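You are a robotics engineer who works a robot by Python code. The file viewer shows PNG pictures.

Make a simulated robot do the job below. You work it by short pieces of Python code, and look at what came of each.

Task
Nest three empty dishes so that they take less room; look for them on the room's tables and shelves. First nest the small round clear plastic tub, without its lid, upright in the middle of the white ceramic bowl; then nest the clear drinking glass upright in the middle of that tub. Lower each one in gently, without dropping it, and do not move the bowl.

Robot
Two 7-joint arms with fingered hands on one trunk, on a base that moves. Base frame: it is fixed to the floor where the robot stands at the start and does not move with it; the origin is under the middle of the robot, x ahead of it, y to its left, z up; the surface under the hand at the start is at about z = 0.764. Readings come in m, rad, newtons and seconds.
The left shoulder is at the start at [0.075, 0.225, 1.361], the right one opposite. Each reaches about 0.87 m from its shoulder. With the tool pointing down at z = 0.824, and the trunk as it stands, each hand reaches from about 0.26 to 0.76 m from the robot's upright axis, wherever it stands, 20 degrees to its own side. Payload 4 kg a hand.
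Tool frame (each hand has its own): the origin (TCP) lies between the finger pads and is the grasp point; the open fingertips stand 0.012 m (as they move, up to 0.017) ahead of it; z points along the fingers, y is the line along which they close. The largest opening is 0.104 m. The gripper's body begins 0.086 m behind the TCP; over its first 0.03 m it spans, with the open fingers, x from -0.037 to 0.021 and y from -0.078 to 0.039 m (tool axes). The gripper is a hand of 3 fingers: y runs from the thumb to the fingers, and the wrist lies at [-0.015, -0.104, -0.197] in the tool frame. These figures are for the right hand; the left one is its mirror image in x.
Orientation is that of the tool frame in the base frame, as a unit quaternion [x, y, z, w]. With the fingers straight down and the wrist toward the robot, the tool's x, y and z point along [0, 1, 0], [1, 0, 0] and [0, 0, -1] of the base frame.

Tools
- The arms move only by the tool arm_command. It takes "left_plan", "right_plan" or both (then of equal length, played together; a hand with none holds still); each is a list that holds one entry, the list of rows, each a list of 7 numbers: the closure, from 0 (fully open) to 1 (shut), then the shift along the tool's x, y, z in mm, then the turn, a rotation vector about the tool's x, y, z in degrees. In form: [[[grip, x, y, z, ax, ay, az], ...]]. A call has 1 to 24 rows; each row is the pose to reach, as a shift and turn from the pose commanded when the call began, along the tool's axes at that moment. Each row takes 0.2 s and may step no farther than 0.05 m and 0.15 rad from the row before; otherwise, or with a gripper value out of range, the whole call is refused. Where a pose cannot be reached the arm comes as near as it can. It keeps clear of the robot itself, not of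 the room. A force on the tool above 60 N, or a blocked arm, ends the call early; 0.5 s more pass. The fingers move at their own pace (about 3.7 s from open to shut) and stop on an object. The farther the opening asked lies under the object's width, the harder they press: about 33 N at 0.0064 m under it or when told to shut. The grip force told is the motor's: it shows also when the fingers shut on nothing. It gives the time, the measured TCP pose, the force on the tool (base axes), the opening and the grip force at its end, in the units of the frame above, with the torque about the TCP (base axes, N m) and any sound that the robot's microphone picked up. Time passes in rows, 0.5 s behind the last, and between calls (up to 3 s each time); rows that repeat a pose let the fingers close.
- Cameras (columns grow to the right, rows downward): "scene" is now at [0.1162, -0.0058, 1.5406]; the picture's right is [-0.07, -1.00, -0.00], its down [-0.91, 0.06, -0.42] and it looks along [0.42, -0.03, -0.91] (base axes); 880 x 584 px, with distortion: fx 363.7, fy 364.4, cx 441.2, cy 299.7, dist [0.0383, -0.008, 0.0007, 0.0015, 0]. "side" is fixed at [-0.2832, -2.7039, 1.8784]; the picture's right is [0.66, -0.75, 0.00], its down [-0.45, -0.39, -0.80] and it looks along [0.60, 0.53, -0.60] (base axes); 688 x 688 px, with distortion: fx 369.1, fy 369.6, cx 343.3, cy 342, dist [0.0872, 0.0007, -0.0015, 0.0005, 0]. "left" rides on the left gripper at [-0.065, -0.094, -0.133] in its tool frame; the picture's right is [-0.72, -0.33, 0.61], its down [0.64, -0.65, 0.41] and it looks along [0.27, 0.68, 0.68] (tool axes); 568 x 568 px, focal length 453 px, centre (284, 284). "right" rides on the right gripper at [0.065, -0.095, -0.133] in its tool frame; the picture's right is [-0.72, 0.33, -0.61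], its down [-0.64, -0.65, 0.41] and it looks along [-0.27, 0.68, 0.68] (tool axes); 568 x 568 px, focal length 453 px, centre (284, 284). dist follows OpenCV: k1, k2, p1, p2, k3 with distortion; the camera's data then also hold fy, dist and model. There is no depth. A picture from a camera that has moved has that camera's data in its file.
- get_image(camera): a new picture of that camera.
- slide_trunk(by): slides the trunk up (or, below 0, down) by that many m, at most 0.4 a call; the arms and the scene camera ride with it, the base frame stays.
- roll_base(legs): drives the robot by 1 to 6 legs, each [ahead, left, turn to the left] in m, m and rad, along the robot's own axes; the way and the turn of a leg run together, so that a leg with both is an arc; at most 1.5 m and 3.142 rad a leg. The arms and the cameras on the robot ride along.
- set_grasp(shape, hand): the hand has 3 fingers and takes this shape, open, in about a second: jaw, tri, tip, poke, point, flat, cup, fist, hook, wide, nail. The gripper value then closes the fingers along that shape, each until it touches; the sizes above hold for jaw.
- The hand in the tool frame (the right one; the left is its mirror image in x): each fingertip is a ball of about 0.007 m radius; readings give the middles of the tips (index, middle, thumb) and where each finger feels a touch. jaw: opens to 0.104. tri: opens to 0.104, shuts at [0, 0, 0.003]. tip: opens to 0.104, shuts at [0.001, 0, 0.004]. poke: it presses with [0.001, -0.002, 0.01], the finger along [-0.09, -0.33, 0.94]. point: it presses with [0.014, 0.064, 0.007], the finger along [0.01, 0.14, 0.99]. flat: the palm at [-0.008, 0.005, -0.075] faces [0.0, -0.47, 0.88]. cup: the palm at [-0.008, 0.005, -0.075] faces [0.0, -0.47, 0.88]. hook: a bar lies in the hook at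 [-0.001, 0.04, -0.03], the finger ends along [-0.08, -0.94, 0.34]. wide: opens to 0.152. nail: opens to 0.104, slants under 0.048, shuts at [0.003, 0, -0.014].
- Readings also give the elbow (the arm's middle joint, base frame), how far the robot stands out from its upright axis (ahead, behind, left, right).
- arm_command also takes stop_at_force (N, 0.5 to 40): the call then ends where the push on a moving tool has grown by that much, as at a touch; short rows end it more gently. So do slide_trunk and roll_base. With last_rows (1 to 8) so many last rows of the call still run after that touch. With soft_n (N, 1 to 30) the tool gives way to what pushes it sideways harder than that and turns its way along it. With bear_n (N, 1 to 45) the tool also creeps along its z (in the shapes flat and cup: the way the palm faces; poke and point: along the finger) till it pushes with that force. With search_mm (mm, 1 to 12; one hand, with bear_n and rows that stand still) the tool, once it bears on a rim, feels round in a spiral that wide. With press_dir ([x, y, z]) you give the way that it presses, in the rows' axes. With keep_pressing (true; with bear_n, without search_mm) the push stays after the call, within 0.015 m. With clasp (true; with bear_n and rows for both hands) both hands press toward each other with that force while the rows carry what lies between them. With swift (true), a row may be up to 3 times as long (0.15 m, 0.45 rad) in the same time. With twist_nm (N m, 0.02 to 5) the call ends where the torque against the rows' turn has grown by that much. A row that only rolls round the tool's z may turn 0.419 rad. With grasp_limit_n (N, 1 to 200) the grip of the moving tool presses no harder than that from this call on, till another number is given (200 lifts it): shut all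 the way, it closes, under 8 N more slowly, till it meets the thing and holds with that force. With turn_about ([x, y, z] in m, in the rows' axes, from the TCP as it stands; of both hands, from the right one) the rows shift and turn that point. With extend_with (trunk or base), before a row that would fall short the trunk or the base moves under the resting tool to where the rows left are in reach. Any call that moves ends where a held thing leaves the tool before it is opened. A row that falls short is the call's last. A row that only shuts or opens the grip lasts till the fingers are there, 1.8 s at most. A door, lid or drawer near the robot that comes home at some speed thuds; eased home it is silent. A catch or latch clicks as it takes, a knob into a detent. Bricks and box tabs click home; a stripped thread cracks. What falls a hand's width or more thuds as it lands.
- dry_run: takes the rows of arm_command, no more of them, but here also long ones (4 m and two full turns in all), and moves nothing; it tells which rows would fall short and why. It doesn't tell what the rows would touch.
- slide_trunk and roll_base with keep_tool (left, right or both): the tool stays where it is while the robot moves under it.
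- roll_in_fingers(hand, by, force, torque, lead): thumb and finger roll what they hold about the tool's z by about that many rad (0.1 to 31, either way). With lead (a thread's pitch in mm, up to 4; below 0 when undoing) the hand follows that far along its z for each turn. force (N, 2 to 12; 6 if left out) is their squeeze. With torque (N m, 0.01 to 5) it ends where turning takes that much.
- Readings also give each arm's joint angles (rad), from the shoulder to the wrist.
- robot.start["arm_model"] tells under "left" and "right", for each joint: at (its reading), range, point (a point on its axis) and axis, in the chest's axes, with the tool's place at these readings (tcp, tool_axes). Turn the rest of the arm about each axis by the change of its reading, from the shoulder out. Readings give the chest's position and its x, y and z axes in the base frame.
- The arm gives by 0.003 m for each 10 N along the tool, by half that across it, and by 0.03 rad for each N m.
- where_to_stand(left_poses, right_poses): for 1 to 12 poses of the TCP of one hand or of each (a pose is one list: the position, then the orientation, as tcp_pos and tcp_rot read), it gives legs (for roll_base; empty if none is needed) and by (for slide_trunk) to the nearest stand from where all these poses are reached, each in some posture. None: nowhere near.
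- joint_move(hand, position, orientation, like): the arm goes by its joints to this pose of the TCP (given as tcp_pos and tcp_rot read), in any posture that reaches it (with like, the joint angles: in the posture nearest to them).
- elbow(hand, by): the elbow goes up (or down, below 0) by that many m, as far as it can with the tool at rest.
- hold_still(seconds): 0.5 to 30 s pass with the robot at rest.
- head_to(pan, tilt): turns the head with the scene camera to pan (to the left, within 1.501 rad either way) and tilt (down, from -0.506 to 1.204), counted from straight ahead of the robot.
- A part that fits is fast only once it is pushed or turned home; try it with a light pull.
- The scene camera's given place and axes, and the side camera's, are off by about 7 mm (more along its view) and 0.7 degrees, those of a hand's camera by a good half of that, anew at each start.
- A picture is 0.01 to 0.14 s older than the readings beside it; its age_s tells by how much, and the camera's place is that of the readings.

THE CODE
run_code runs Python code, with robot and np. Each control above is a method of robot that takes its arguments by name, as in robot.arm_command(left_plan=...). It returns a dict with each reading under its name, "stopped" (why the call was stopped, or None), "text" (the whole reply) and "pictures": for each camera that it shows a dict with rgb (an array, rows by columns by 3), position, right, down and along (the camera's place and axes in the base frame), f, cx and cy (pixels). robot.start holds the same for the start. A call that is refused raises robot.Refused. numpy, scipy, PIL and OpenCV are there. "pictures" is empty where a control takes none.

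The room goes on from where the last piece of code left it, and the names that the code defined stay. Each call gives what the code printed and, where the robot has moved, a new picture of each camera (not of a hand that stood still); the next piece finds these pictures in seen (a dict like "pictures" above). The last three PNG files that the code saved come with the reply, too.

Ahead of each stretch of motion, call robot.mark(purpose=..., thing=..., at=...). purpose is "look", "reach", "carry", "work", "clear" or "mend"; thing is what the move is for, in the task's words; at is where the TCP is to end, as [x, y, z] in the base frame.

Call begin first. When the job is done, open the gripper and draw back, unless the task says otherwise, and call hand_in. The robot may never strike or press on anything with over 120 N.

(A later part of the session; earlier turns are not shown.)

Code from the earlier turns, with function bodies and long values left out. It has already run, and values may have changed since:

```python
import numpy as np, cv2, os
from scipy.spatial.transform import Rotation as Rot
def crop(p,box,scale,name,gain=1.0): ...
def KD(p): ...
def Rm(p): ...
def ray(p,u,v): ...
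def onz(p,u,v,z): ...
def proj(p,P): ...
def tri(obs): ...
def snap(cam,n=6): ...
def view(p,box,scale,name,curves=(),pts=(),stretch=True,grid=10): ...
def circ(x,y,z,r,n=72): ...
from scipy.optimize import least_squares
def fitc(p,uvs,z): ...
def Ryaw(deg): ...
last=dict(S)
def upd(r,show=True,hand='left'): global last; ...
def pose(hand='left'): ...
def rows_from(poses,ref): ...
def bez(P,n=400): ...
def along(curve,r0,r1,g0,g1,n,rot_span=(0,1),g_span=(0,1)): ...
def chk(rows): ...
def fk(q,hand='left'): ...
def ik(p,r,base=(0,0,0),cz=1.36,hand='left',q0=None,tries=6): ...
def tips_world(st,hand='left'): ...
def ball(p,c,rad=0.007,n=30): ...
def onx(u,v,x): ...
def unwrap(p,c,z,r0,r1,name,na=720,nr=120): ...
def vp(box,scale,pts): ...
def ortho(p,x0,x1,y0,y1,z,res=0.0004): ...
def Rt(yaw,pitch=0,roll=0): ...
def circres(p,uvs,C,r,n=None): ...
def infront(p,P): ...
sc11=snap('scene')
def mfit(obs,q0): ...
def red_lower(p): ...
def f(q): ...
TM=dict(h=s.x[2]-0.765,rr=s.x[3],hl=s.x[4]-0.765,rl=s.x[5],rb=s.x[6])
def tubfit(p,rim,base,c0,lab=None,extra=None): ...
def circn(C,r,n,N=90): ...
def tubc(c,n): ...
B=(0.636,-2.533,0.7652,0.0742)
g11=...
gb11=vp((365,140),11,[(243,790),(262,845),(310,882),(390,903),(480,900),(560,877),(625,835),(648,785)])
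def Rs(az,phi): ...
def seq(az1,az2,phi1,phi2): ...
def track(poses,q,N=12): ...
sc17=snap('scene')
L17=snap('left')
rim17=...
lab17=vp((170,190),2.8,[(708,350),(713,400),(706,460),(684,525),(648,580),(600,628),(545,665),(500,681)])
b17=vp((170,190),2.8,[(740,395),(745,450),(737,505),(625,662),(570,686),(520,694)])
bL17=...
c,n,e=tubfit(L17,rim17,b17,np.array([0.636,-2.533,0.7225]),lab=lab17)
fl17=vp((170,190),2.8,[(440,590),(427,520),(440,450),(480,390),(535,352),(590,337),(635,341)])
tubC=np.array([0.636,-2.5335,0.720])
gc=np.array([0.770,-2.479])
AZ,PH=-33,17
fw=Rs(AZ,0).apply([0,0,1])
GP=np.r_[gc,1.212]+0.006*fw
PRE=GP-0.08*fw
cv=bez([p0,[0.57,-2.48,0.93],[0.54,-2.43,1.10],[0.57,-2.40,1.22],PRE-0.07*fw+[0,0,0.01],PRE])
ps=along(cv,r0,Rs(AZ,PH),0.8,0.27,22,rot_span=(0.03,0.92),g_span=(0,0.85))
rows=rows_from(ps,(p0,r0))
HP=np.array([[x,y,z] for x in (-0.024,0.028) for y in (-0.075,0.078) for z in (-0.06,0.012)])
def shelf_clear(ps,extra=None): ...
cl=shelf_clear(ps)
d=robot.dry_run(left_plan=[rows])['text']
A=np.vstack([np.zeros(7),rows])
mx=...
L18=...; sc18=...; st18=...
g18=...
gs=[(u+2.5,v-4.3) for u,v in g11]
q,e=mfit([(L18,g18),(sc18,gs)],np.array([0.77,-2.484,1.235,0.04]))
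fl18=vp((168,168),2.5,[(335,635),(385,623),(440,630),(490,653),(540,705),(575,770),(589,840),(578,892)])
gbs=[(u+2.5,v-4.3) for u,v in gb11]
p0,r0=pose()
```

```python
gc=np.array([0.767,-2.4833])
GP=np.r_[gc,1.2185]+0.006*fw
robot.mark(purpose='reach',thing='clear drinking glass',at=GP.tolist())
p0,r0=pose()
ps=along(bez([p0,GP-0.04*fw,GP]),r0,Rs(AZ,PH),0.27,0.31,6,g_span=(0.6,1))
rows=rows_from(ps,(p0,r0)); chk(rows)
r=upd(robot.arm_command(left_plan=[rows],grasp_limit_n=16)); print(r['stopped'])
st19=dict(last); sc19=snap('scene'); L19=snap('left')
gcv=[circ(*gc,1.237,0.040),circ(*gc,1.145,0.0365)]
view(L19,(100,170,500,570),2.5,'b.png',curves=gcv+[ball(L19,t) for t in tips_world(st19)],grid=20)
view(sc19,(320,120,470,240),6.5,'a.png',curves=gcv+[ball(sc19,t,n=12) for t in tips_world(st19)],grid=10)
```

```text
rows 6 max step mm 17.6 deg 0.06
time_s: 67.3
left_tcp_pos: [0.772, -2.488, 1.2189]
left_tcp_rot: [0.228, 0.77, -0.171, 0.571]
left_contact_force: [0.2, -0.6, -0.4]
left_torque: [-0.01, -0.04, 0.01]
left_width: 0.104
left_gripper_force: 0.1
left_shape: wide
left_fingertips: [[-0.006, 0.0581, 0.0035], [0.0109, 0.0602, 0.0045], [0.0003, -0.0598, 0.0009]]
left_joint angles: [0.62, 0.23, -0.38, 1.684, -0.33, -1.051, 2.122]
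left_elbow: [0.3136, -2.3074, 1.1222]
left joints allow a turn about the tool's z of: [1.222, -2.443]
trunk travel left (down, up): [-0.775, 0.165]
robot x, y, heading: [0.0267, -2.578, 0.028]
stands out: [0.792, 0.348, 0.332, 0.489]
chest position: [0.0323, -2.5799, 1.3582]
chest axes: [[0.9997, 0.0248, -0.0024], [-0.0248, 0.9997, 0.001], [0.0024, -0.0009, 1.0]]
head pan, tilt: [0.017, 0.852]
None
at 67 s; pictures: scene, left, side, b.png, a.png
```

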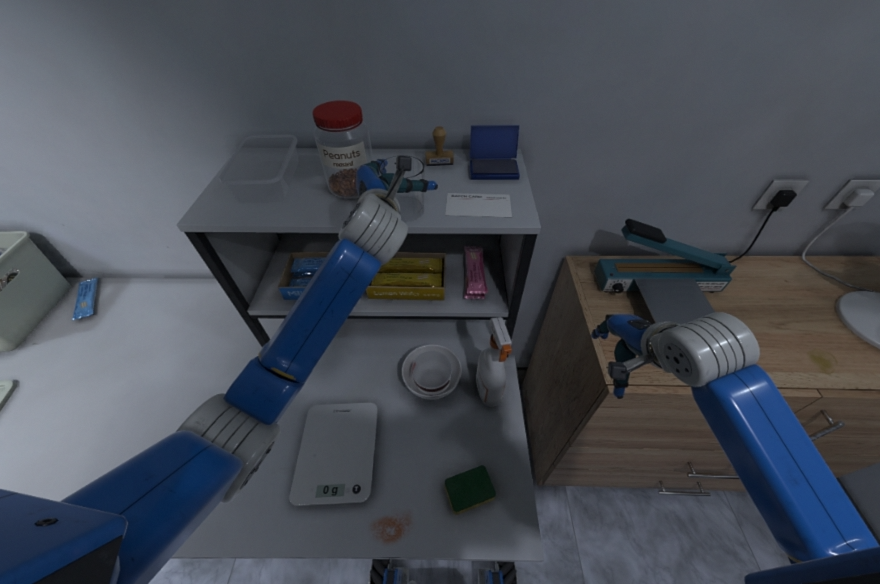

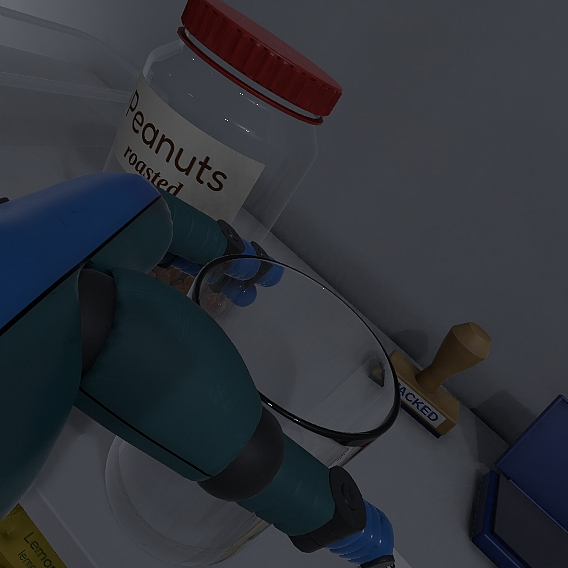

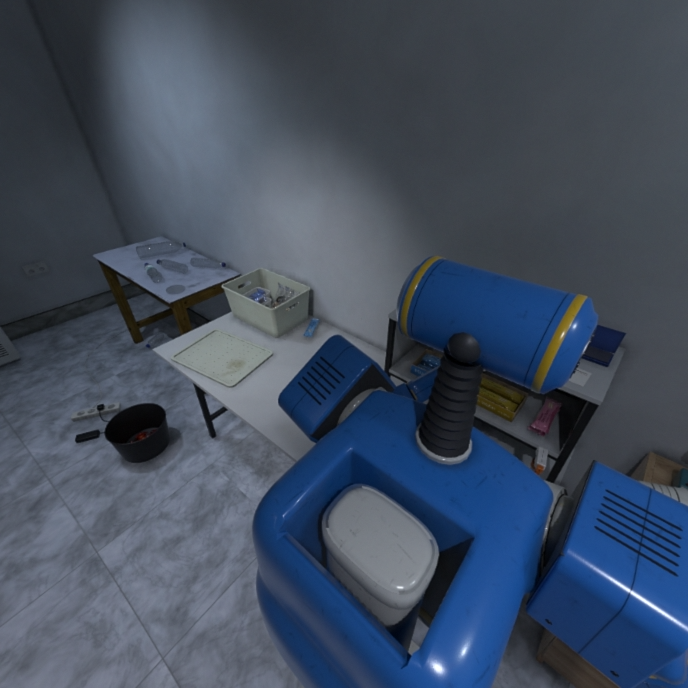

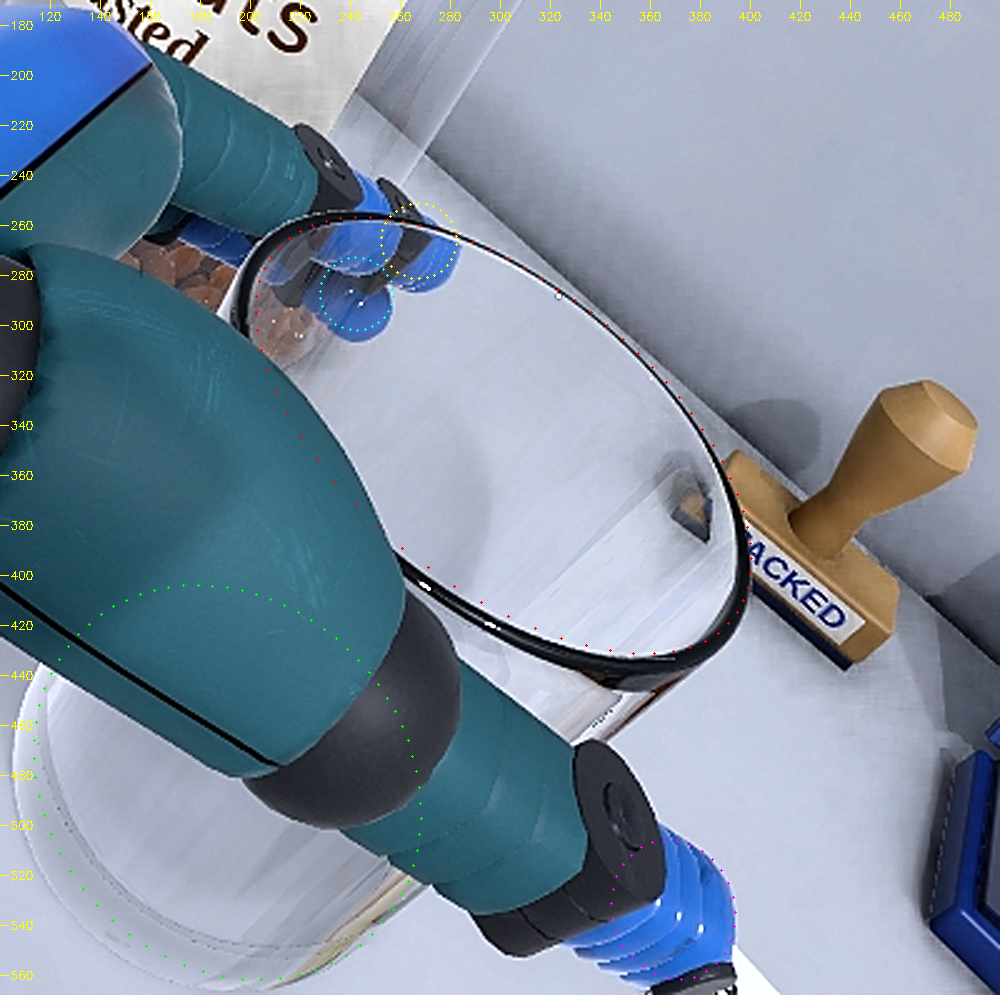

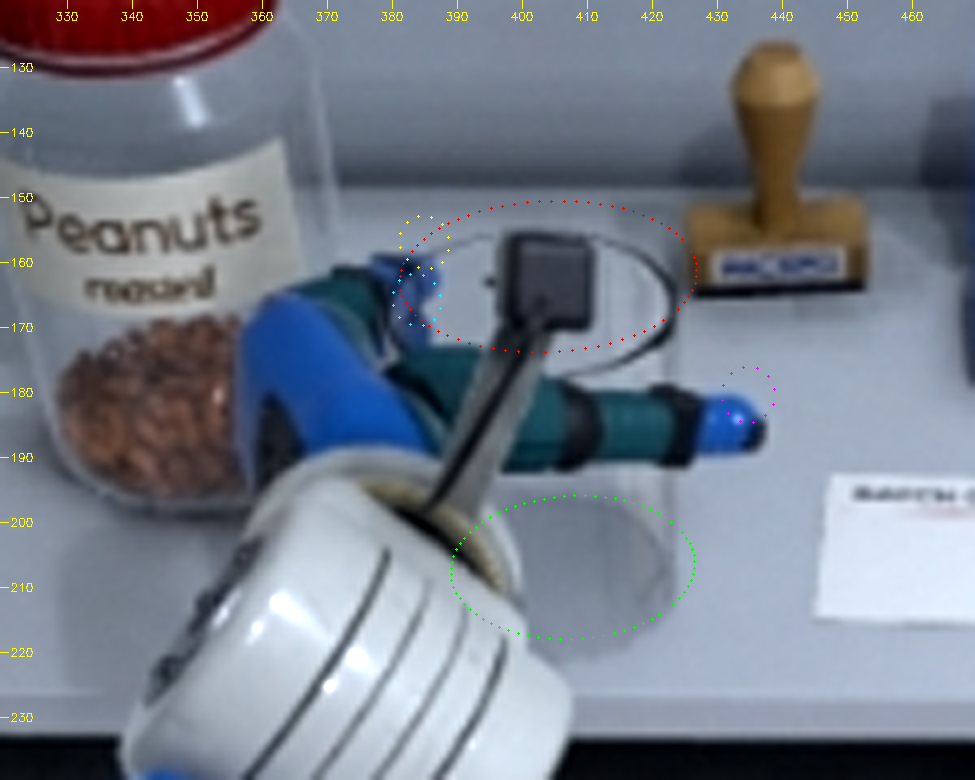

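```python
g19=vp((100,170),2.5,[(243,325),(245,280),(268,243),(310,220),(360,214),(420,223),(490,250),(560,291),(630,347),(690,415),(730,490),(744,570),(730,628),(690,659),(630,667),(560,652),(492,625),(425,585),(400,562)])
for z in (1.233,1.237,1.241): print(z,fitc(L19,g19,z))
q,e=mfit([(L18,g18),(L19,g19)],np.array([0.767,-2.484,1.237,0.04])); print(q,e)
gb19=vp((100,170),2.5,[(15,750),(22,815),(55,885),(110,945),(170,980),(235,991),(295,982)])
for z in (1.14,1.145,1.15): print('base',z,fitc(L19,gb19,z))
p0,r0=pose(); print('cam',r0.inv().apply(L19['position']-p0))
# same fit with the camera at its mean place in the tool
def fixcam(p,st):
    q=dict(p); pp=np.array(st['left_tcp_pos']); rr=Rot.from_quat(st['left_tcp_rot']); q['position']=pp+rr.apply([-0.0641,-0.0938,-0.132]); return q
L19f=fixcam(L19,st19)
for z in (1.233,1.237,1.241):
    cc,_=fitc(L19f,g19,z); dd=np.r_[cc[:2],z]-p0; print(z,cc,'ahead',dd@fw,'left',dd@r0.apply([0,1,0]),'up',dd[2])
print('stamp',tri([(L18,*vp((168,168),2.5,[(930,436)])[0]),(L19,*vp((100,170),2.5,[(928,381)])[0])]))
```

```text
1.233 (array([ 0.772 , -2.4817,  0.0428]), 0.00043)
1.237 (array([ 0.7654, -2.4829,  0.0408]), 0.00041)
1.241 (array([ 0.7587, -2.4842,  0.0388]), 0.00039)
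[ 0.7621 -2.4836  1.2388  0.0396] 1.2368174173870445
base 1.14 (array([ 0.7677, -2.482 ,  0.0375]), 0.00012)
base 1.145 (array([ 0.7638, -2.4827,  0.0365]), 0.00012)
base 1.15 (array([ 0.76  , -2.4835,  0.0354]), 0.00012)
cam [-0.0633 -0.0944 -0.1312]
1.233 [ 0.7736 -2.4806  0.0433] ahead -0.002676455335479777 left 0.007053864025821592 up 0.014100000000000001
1.237 [ 0.767  -2.4818  0.0413] ahead -0.00758800970911782 left 0.0023494679047664597 up 0.018100000000000005
1.241 [ 0.7603 -2.4831  0.0393] ahead -0.01249956408263932 left -0.0023549282162921834 up 0.02210000000000001
stamp (array([ 0.9567, -2.5353,  1.2212]), [array([-0. ,  0.1]), array([ 0. , -0.2])])
at 67 s; pictures: none, as the robot has not moved
```

```python
r=upd(robot.arm_command(left_plan=[[[0.57,0,0,0,0,0,0]]],grasp_limit_n=16)); print(r['stopped'])
st20=dict(last); L20=snap('left',4)
gcv=[circ(0.7654,-2.4829,1.237,0.0408),circ(0.7654,-2.4824,1.143,0.0369)]
view(L20,(100,170,500,570),2.5,'b.png',curves=gcv+[ball(L20,t) for t in tips_world(st20)],grid=20)
```

```text
time_s: 68.6
left_tcp_pos: [0.7732, -2.4881, 1.2176]
left_tcp_rot: [0.228, 0.77, -0.172, 0.57]
left_contact_force: [0.2, -0.2, -0.1]
left_mean force: [0.05, 0.08, 0.12]
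left_torque: [-0.07, 0.04, -0.01]
left_width: 0.0842
left_gripper_force: 16.3
left_shape: wide
left_fingertips: [[-0.0062, 0.0452, 0.0056], [0.011, 0.0423, 0.0043], [-0.0003, -0.0428, 0.0055]]
left_touch: [[-0.0077, 0.041, -0.0184], [0.0108, 0.0363, 0.0022], [-0.0031, -0.0362, -0.0222]]
left_joint angles: [0.621, 0.23, -0.38, 1.682, -0.328, -1.051, 2.122]
left_elbow: [0.3135, -2.3075, 1.1241]
left joints allow a turn about the tool's z of: [1.222, -2.443]
trunk travel left (down, up): [-0.775, 0.165]
robot x, y, heading: [0.0267, -2.578, 0.028]
stands out: [0.788, 0.348, 0.332, 0.489]
chest position: [0.0323, -2.5797, 1.3583]
chest axes: [[0.9997, 0.0247, -0.0023], [-0.0247, 0.9997, 0.0009], [0.0023, -0.0008, 1.0]]
head pan, tilt: [0.017, 0.852]
None
at 69 s; pictures: scene, left, side, b.png
```

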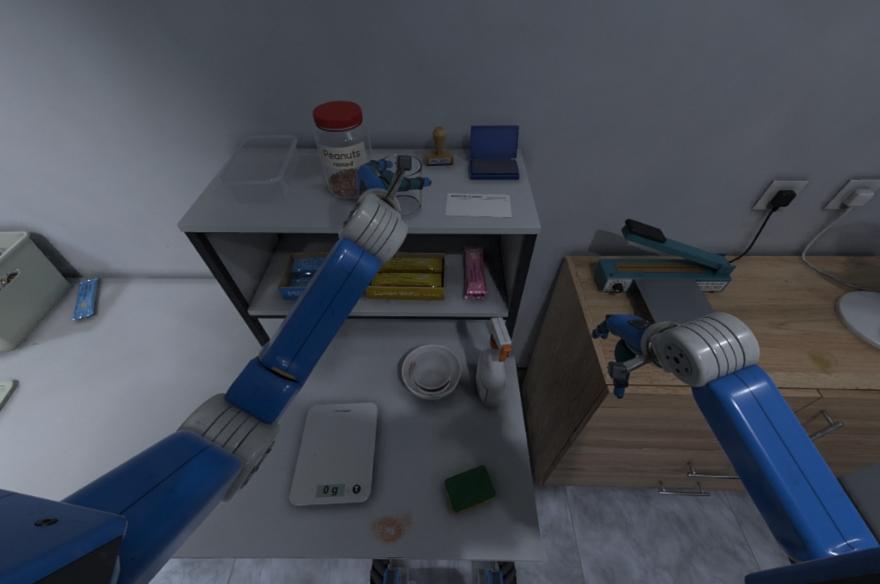

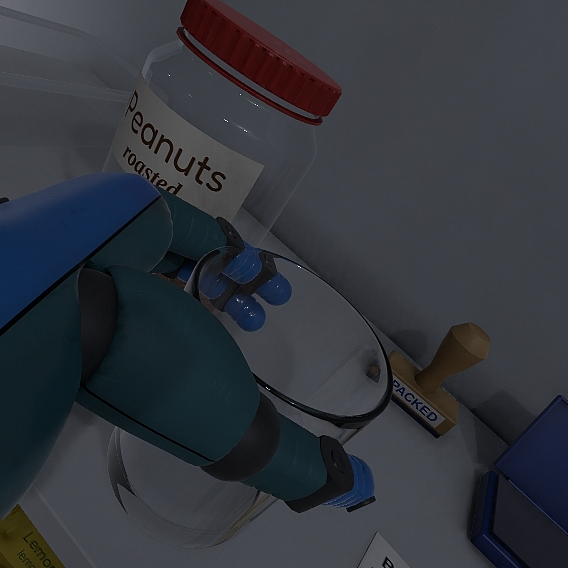

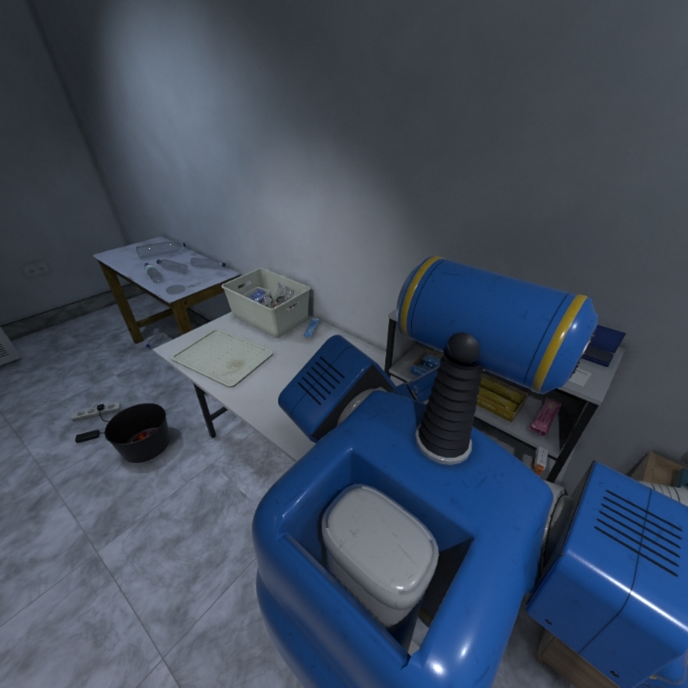

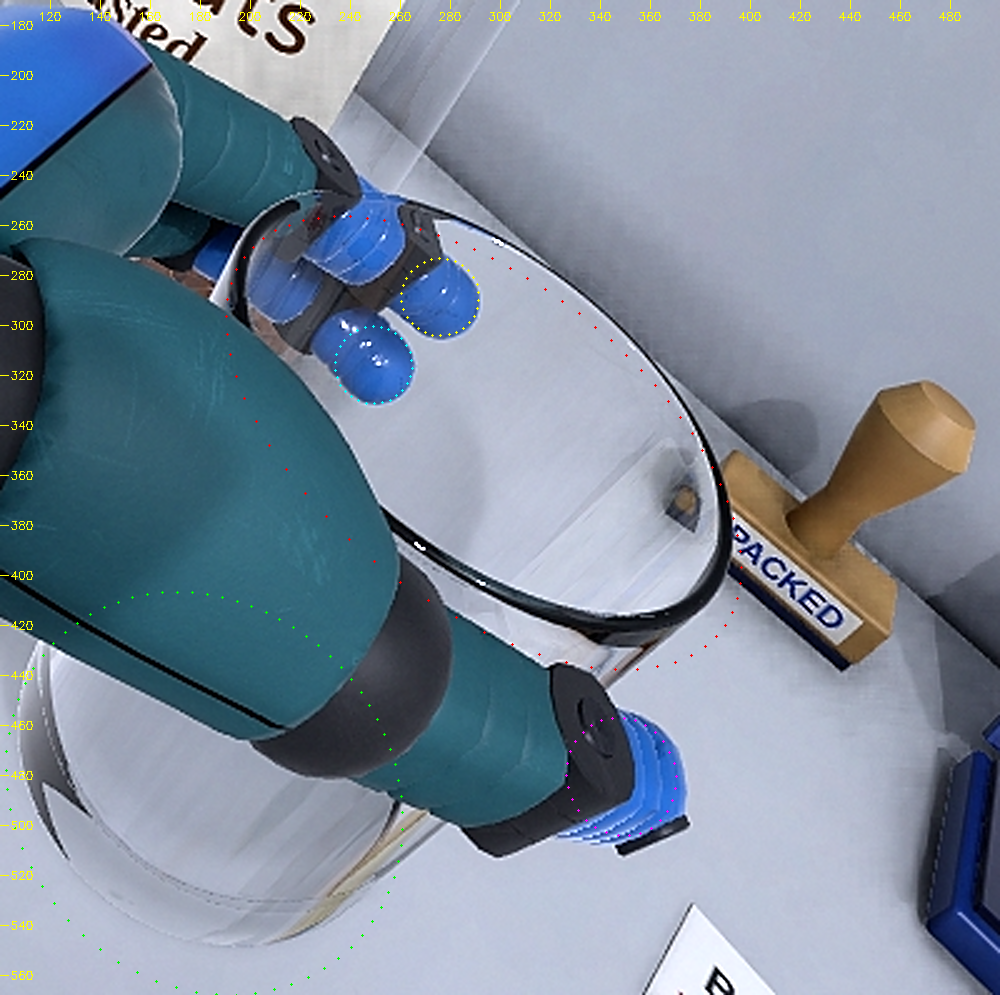

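```python
p0,r0=pose()
robot.mark(purpose='carry',thing='clear drinking glass',at=[0.638,-2.54,0.796])
G=p0+[-0.008,0,0.022]
ps=along(bez([p0,p0+[0,0,0.016],G]),r0,r0,0.57,0.57,4)
r=upd(robot.arm_command(left_plan=[rows_from(ps,(p0,r0))])); print(r['stopped'])
st21=dict(last); L21=snap('left'); sc21=snap('scene')
view(L21,(90,170,490,570),2.5,'b.png',grid=20)
view(sc21,(320,120,470,240),6.5,'a.png',grid=10)
```

```text
time_s: 69.9
left_tcp_pos: [0.7632, -2.4867, 1.2397]
left_tcp_rot: [0.232, 0.771, -0.167, 0.569]
left_contact_force: [-0.8, -0.4, -2.3]
left_torque: [-0.03, -0.05, -0.01]
left_width: 0.0804
left_gripper_force: 16.1
left_shape: wide
left_fingertips: [[-0.0062, 0.0438, 0.0058], [0.0112, 0.0423, 0.0042], [-0.0001, -0.0411, 0.0032]]
left_touch: [[-0.0074, 0.0388, -0.018], [0.011, 0.0366, 0.0029], [-0.002, -0.0365, -0.021]]
left_joint angles: [0.634, 0.236, -0.367, 1.742, -0.304, -1.114, 2.077]
left_elbow: [0.3157, -2.306, 1.1254]
left joints allow a turn about the tool's z of: [5.934, -2.443]
trunk travel left (down, up): [-0.775, 0.165]
robot x, y, heading: [0.0267, -2.578, 0.028]
stands out: [0.779, 0.348, 0.332, 0.489]
chest position: [0.0324, -2.5783, 1.3584]
chest axes: [[0.9997, 0.0247, -0.0028], [-0.0247, 0.9997, 0.0008], [0.0028, -0.0008, 1.0]]
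head pan, tilt: [0.017, 0.852]
None
at 70 s; pictures: scene, left, side, b.png, a.png
```

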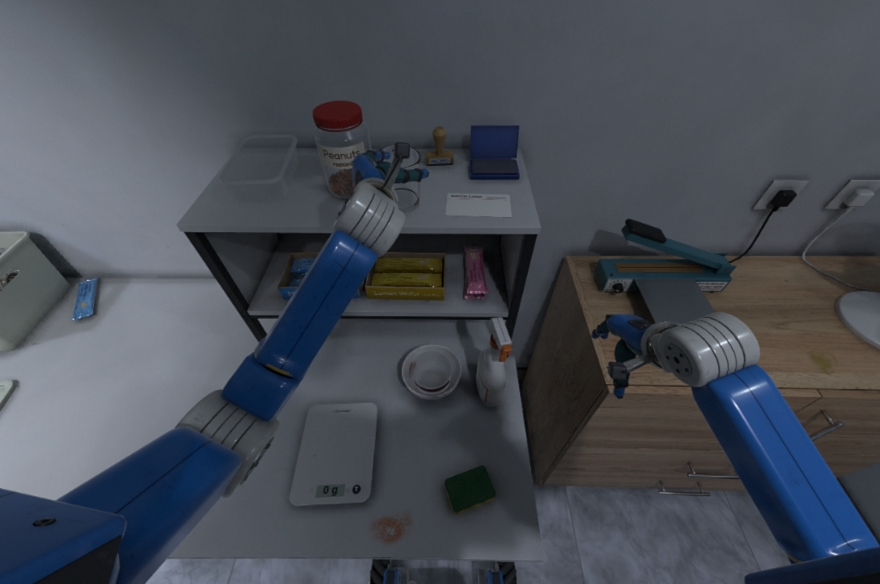

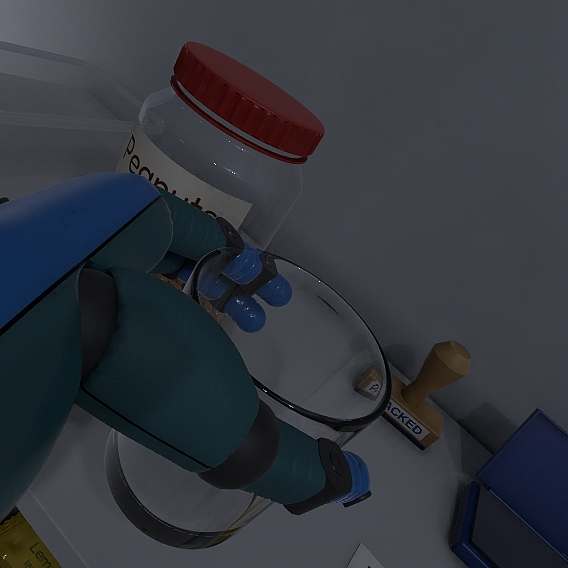

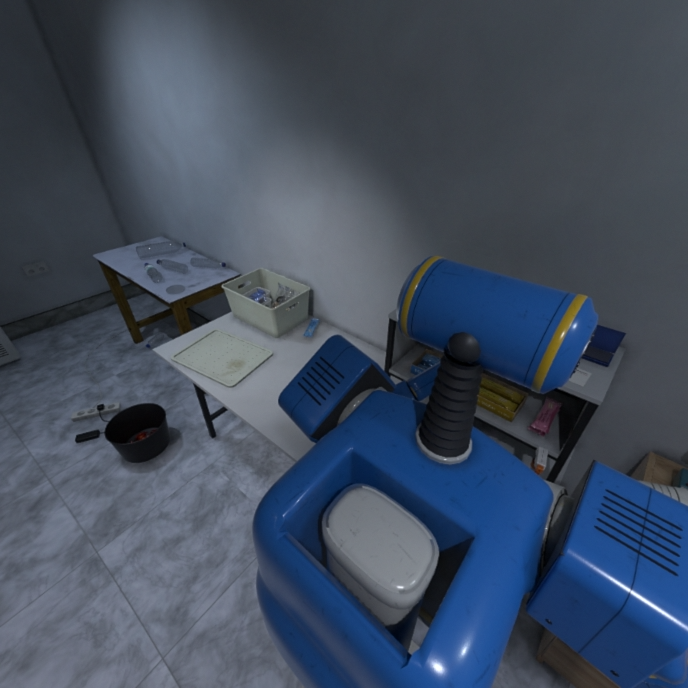

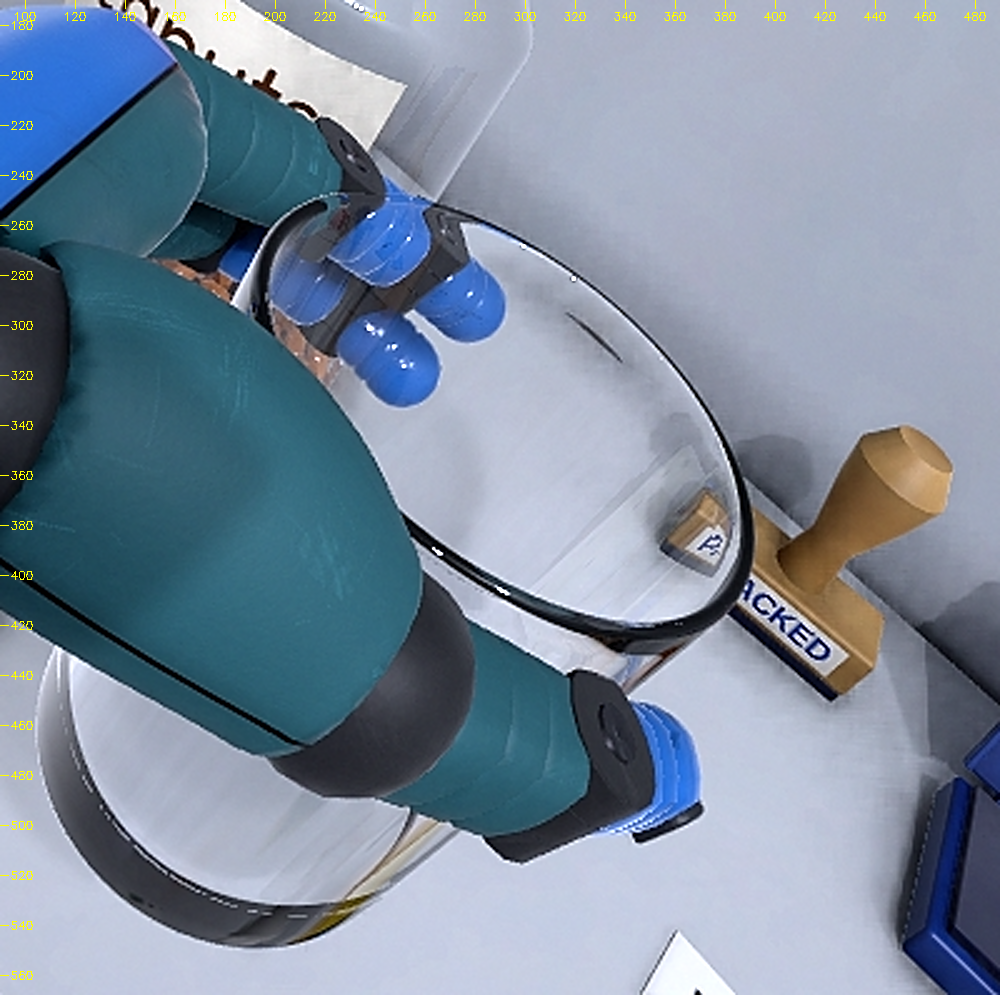

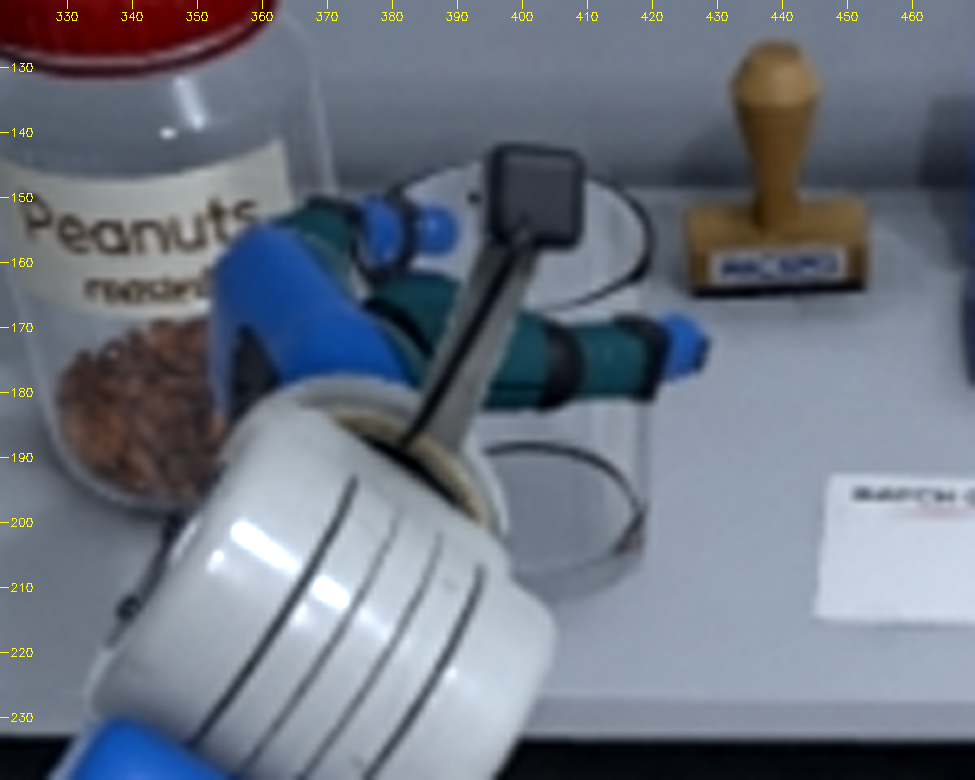

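```python
GM=dict(rr=0.040,rb=0.0362,h=0.092)
def glassfit(p,rim,base,c0):
    def f(d):
        n=np.array([d[3]*20,d[4]*20,1]);n/=np.linalg.norm(n);c=c0+d[:3]
        return np.r_[circres(p,rim,c+n*GM['h'],GM['rr'],n),circres(p,base,c,GM['rb'],n)]
    s=least_squares(f,np.zeros(5),x_scale=0.001,jac='3-point'); n=np.array([s.x[3]*20,s.x[4]*20,1]);n/=np.linalg.norm(n)
    return c0+s.x[:3],n,s.fun.std()
def glassc(c,n): return [circn(c+n*GM['h'],GM['rr'],n),circn(c,GM['rb'],n)]
c19,n19,e=glassfit(L19,g19,gb19,np.array([0.765,-2.483,1.145])); print('on shelf',c19,np.degrees(n19[:2]),e)
g21=vp((90,170),2.5,[(262,315),(262,272),(280,228),(315,203),(450,209),(523,246),(573,279),(640,340),(695,410),(732,485),(745,550),(730,603),(690,629),(630,634),(565,619),(502,591),(437,551),(410,528)])
gb21=vp((90,170),2.5,[(39,735),(48,795),(80,858),(130,910),(190,939),(250,948),(310,939)])
c,n,e=glassfit(L21,g21,gb21,np.array([0.76,-2.48,1.167])); print('held',c,np.degrees(n[:2]),e)
p0,r0=pose(); g_tool=r0.inv().apply(c-p0); gn_tool=r0.inv().apply(n); print(g_tool,gn_tool,'rim tool',g_tool+gn_tool*GM['h'],'cam',r0.inv().apply(L21['position']-p0))
for t in last['left_touch']:
    w=np.array(t)-g_tool; hh=w@gn_tool; print('touch height',hh,'radius',np.linalg.norm(w-hh*gn_tool))
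for t in last['left_fingertips']:
    w=np.array(t)-g_tool; hh=w@gn_tool; print('tip height',hh,'radius',np.linalg.norm(w-hh*gn_tool))
view(L21,(90,170,490,570),2.5,'b.png',curves=glassc(c,n),grid=20)
scx=dict(sc21); scx['cx']-=2.5; scx['cy']+=4.5
view(scx,(320,120,470,240),6.5,'a.png',curves=glassc(c,n)+[ball(scx,t,n=12) for t in tips_world(st21)],grid=10)
```

```text
on shelf [ 0.7628 -2.4827  1.1463] [ 0.122  -0.5436] 0.5864467040005304
held [ 0.7592 -2.4754  1.1677] [ 0.4926 -2.0382] 0.9859077555610869
[0.0717 0.0068 0.0123] [-0.9624 -0.0186 -0.271 ] rim tool [-0.0169  0.0051 -0.0127] cam [-0.0658 -0.0935 -0.1303]
touch height 0.08370401789970942 radius 0.03440639390129495
touch height 0.06037261234913261 radius 0.03177344844399381
touch height 0.08071698045149758 radius 0.04354434973003674
tip height 0.07600636326124811 radius 0.041166114982290225
tip height 0.05972208042824828 radius 0.03758501331243691
tip height 0.07241533223119757 radius 0.04780860283884883
at 70 s; pictures: b.png, a.png
```

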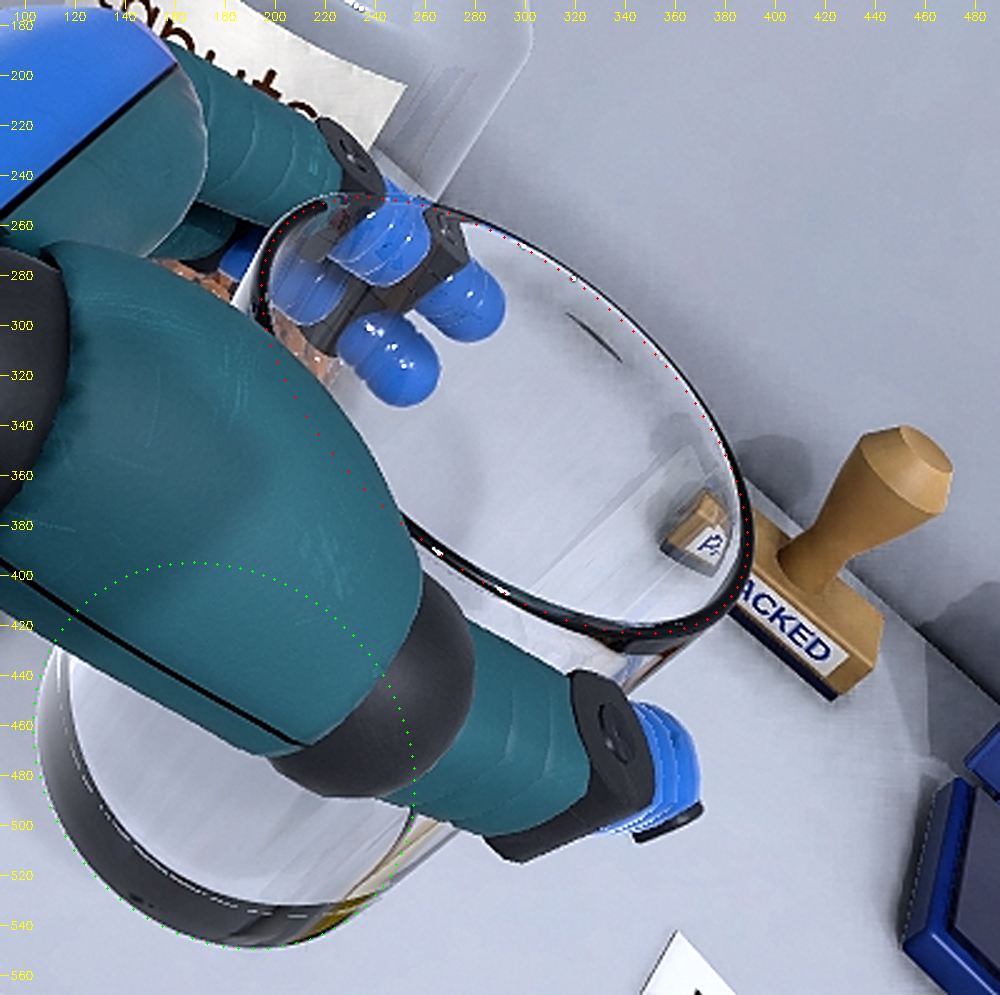

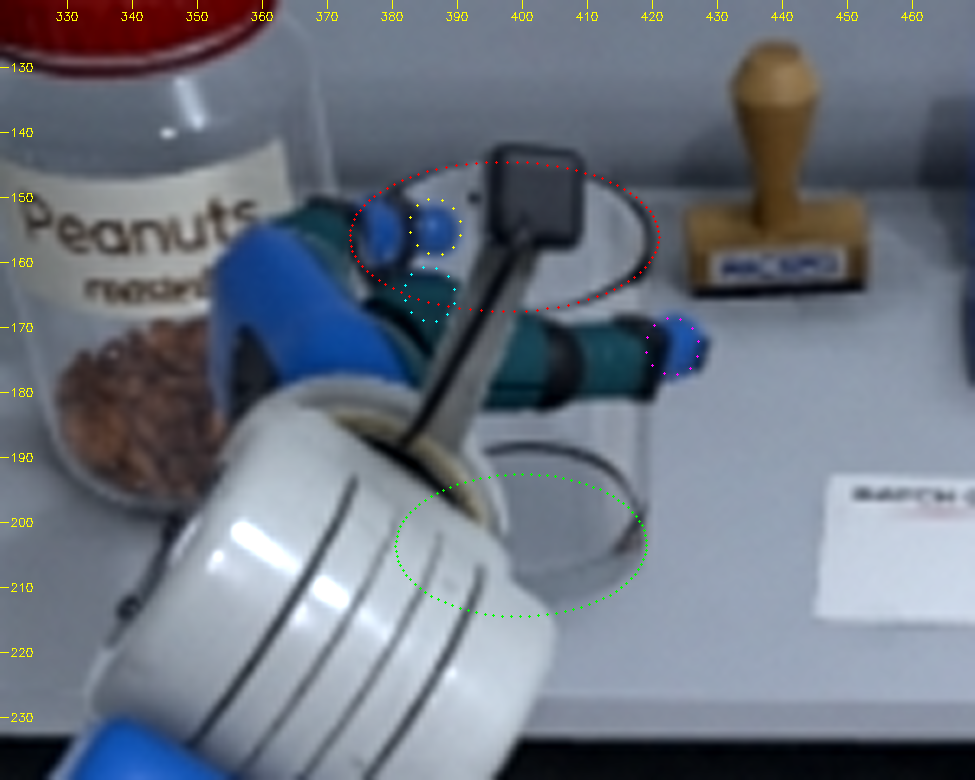

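```python
GM=dict(rr=0.0389,rb=0.0352,h=0.0895)
c,n,e=glassfit(fixcam(L21,st21),g21,gb21,c)
p0,r0=pose(); g_tool=r0.inv().apply(c-p0); n=n-np.r_[n19[:2],0]; n/=np.linalg.norm(n); gn_tool=r0.inv().apply(n); print(g_tool,gn_tool)
Rf=Rot.from_euler('z',-26,degrees=True)*Rot.from_rotvec(np.cross(n,[0,0,1]))*r0
seatG=np.array([0.636,-2.5335,0.7215])-Rf.apply(g_tool); print(seatG)
robot.mark(purpose='carry',thing='clear drinking glass',at=seatG.tolist())
G=seatG+[0,0,0.06]
cv=bez([p0,p0+[-0.09,-0.01,0.005],[0.60,-2.51,1.25],[0.585,-2.52,1.2],[0.62,-2.535,1.0],G+[0,0,0.07],G])
ps=along(cv,r0,Rf,0.57,0.57,23,rot_span=(0.05,0.6))
rows=rows_from(ps,(p0,r0)); chk(rows)
HP=np.array([[x,y,z] for x in (-0.024,0.028) for y in (-0.06,0.062) for z in (-0.06,0.012)])
def shelf_clear(ps):
    m=[]
    for g,p,rr in ps:
        W=np.vstack([np.array(p)+rr.apply(HP),*glassc(np.array(p)+rr.apply(g_tool),rr.apply(gn_tool))])
        dx=np.maximum(0.715-W[:,0],0); dz=np.maximum(np.maximum(W[:,2]-1.148,0.85-W[:,2]),0); m.append(np.hypot(dx,dz).min())
    return np.array(m)
cl=shelf_clear(ps); print(cl.round(3))
d=robot.dry_run(left_plan=[rows+rows_from([(0.57,seatG-[0,0,0.006],Rf)],(p0,r0))])['text']; print(d)
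if 'every row' in d and cl.min()>0.008:
    r=upd(robot.arm_command(left_plan=[rows])); print(r['stopped'])
    st22=dict(last); L22=snap('left'); sc22=snap('scene')
    p1,r1=pose(); c=p1+r1.apply(g_tool); n=r1.apply(gn_tool); print(c,np.degrees(n[:2]))
    tn=np.array([-0.045,0.02,1]); tn/=np.linalg.norm(tn)
    view(L22,(0,170,440,568),2.3,'b.png',curves=glassc(c,n)+[circ(*B),tubc(tubC,tn)[0]],grid=20)
    view(sc22,(360,310,480,420),8,'a.png',curves=glassc(c,n)+[circ(*B)],grid=10)
```

```text
[0.0696 0.0038 0.0066] [-0.9606 -0.0118 -0.2778]
[ 0.6401 -2.5462  0.7903]
rows 23 max step mm 29.3 deg 2.73
[0.023 0.023 0.024 0.024 0.023 0.031 0.046 0.047 0.049 0.044 0.041 0.039
 0.036 0.033 0.03  0.026 0.022 0.019 0.016 0.014 0.013 0.012 0.012]
every row is in reach
left fingertips at the last pose, as now bent (base frame): [[0.683, -2.533, 0.789], [0.678, -2.529, 0.772], [0.608, -2.574, 0.784]]
time_s: 75.0
left_tcp_pos: [0.6412, -2.5492, 0.8496]
left_tcp_rot: [0.39, 0.696, -0.302, 0.521]
left_contact_force: [0.0, 0.2, -2.0]
left_torque: [-0.05, -0.03, 0.02]
left_width: 0.0692
left_gripper_force: 16.0
left_shape: wide
left_fingertips: [[-0.005, 0.0402, 0.0037], [0.0109, 0.0411, 0.0046], [-0.0001, -0.0401, 0.0031]]
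left_touch: [[-0.0072, 0.0397, -0.0183], [0.0119, 0.0352, 0.0034], [0.0002, -0.0371, -0.0086]]
left_joint angles: [0.176, -0.028, -0.222, 0.981, -0.555, 0.227, 1.943]
left_elbow: [0.1793, -2.3663, 1.053]
left joints allow a turn about the tool's z of: [0.524, -2.443]
trunk travel left (down, up): [-0.775, 0.165]
robot x, y, heading: [0.0267, -2.578, 0.028]
stands out: [0.664, 0.348, 0.303, 0.489]
chest position: [0.0322, -2.5796, 1.359]
chest axes: [[0.9997, 0.0247, -0.0023], [-0.0247, 0.9997, 0.0012], [0.0023, -0.0012, 1.0]]
head pan, tilt: [0.017, 0.852]
None
[ 0.6371 -2.5369  0.7808] [-0.0057  0.2538]
at 75 s; pictures: scene, left, side, b.png, a.png
```

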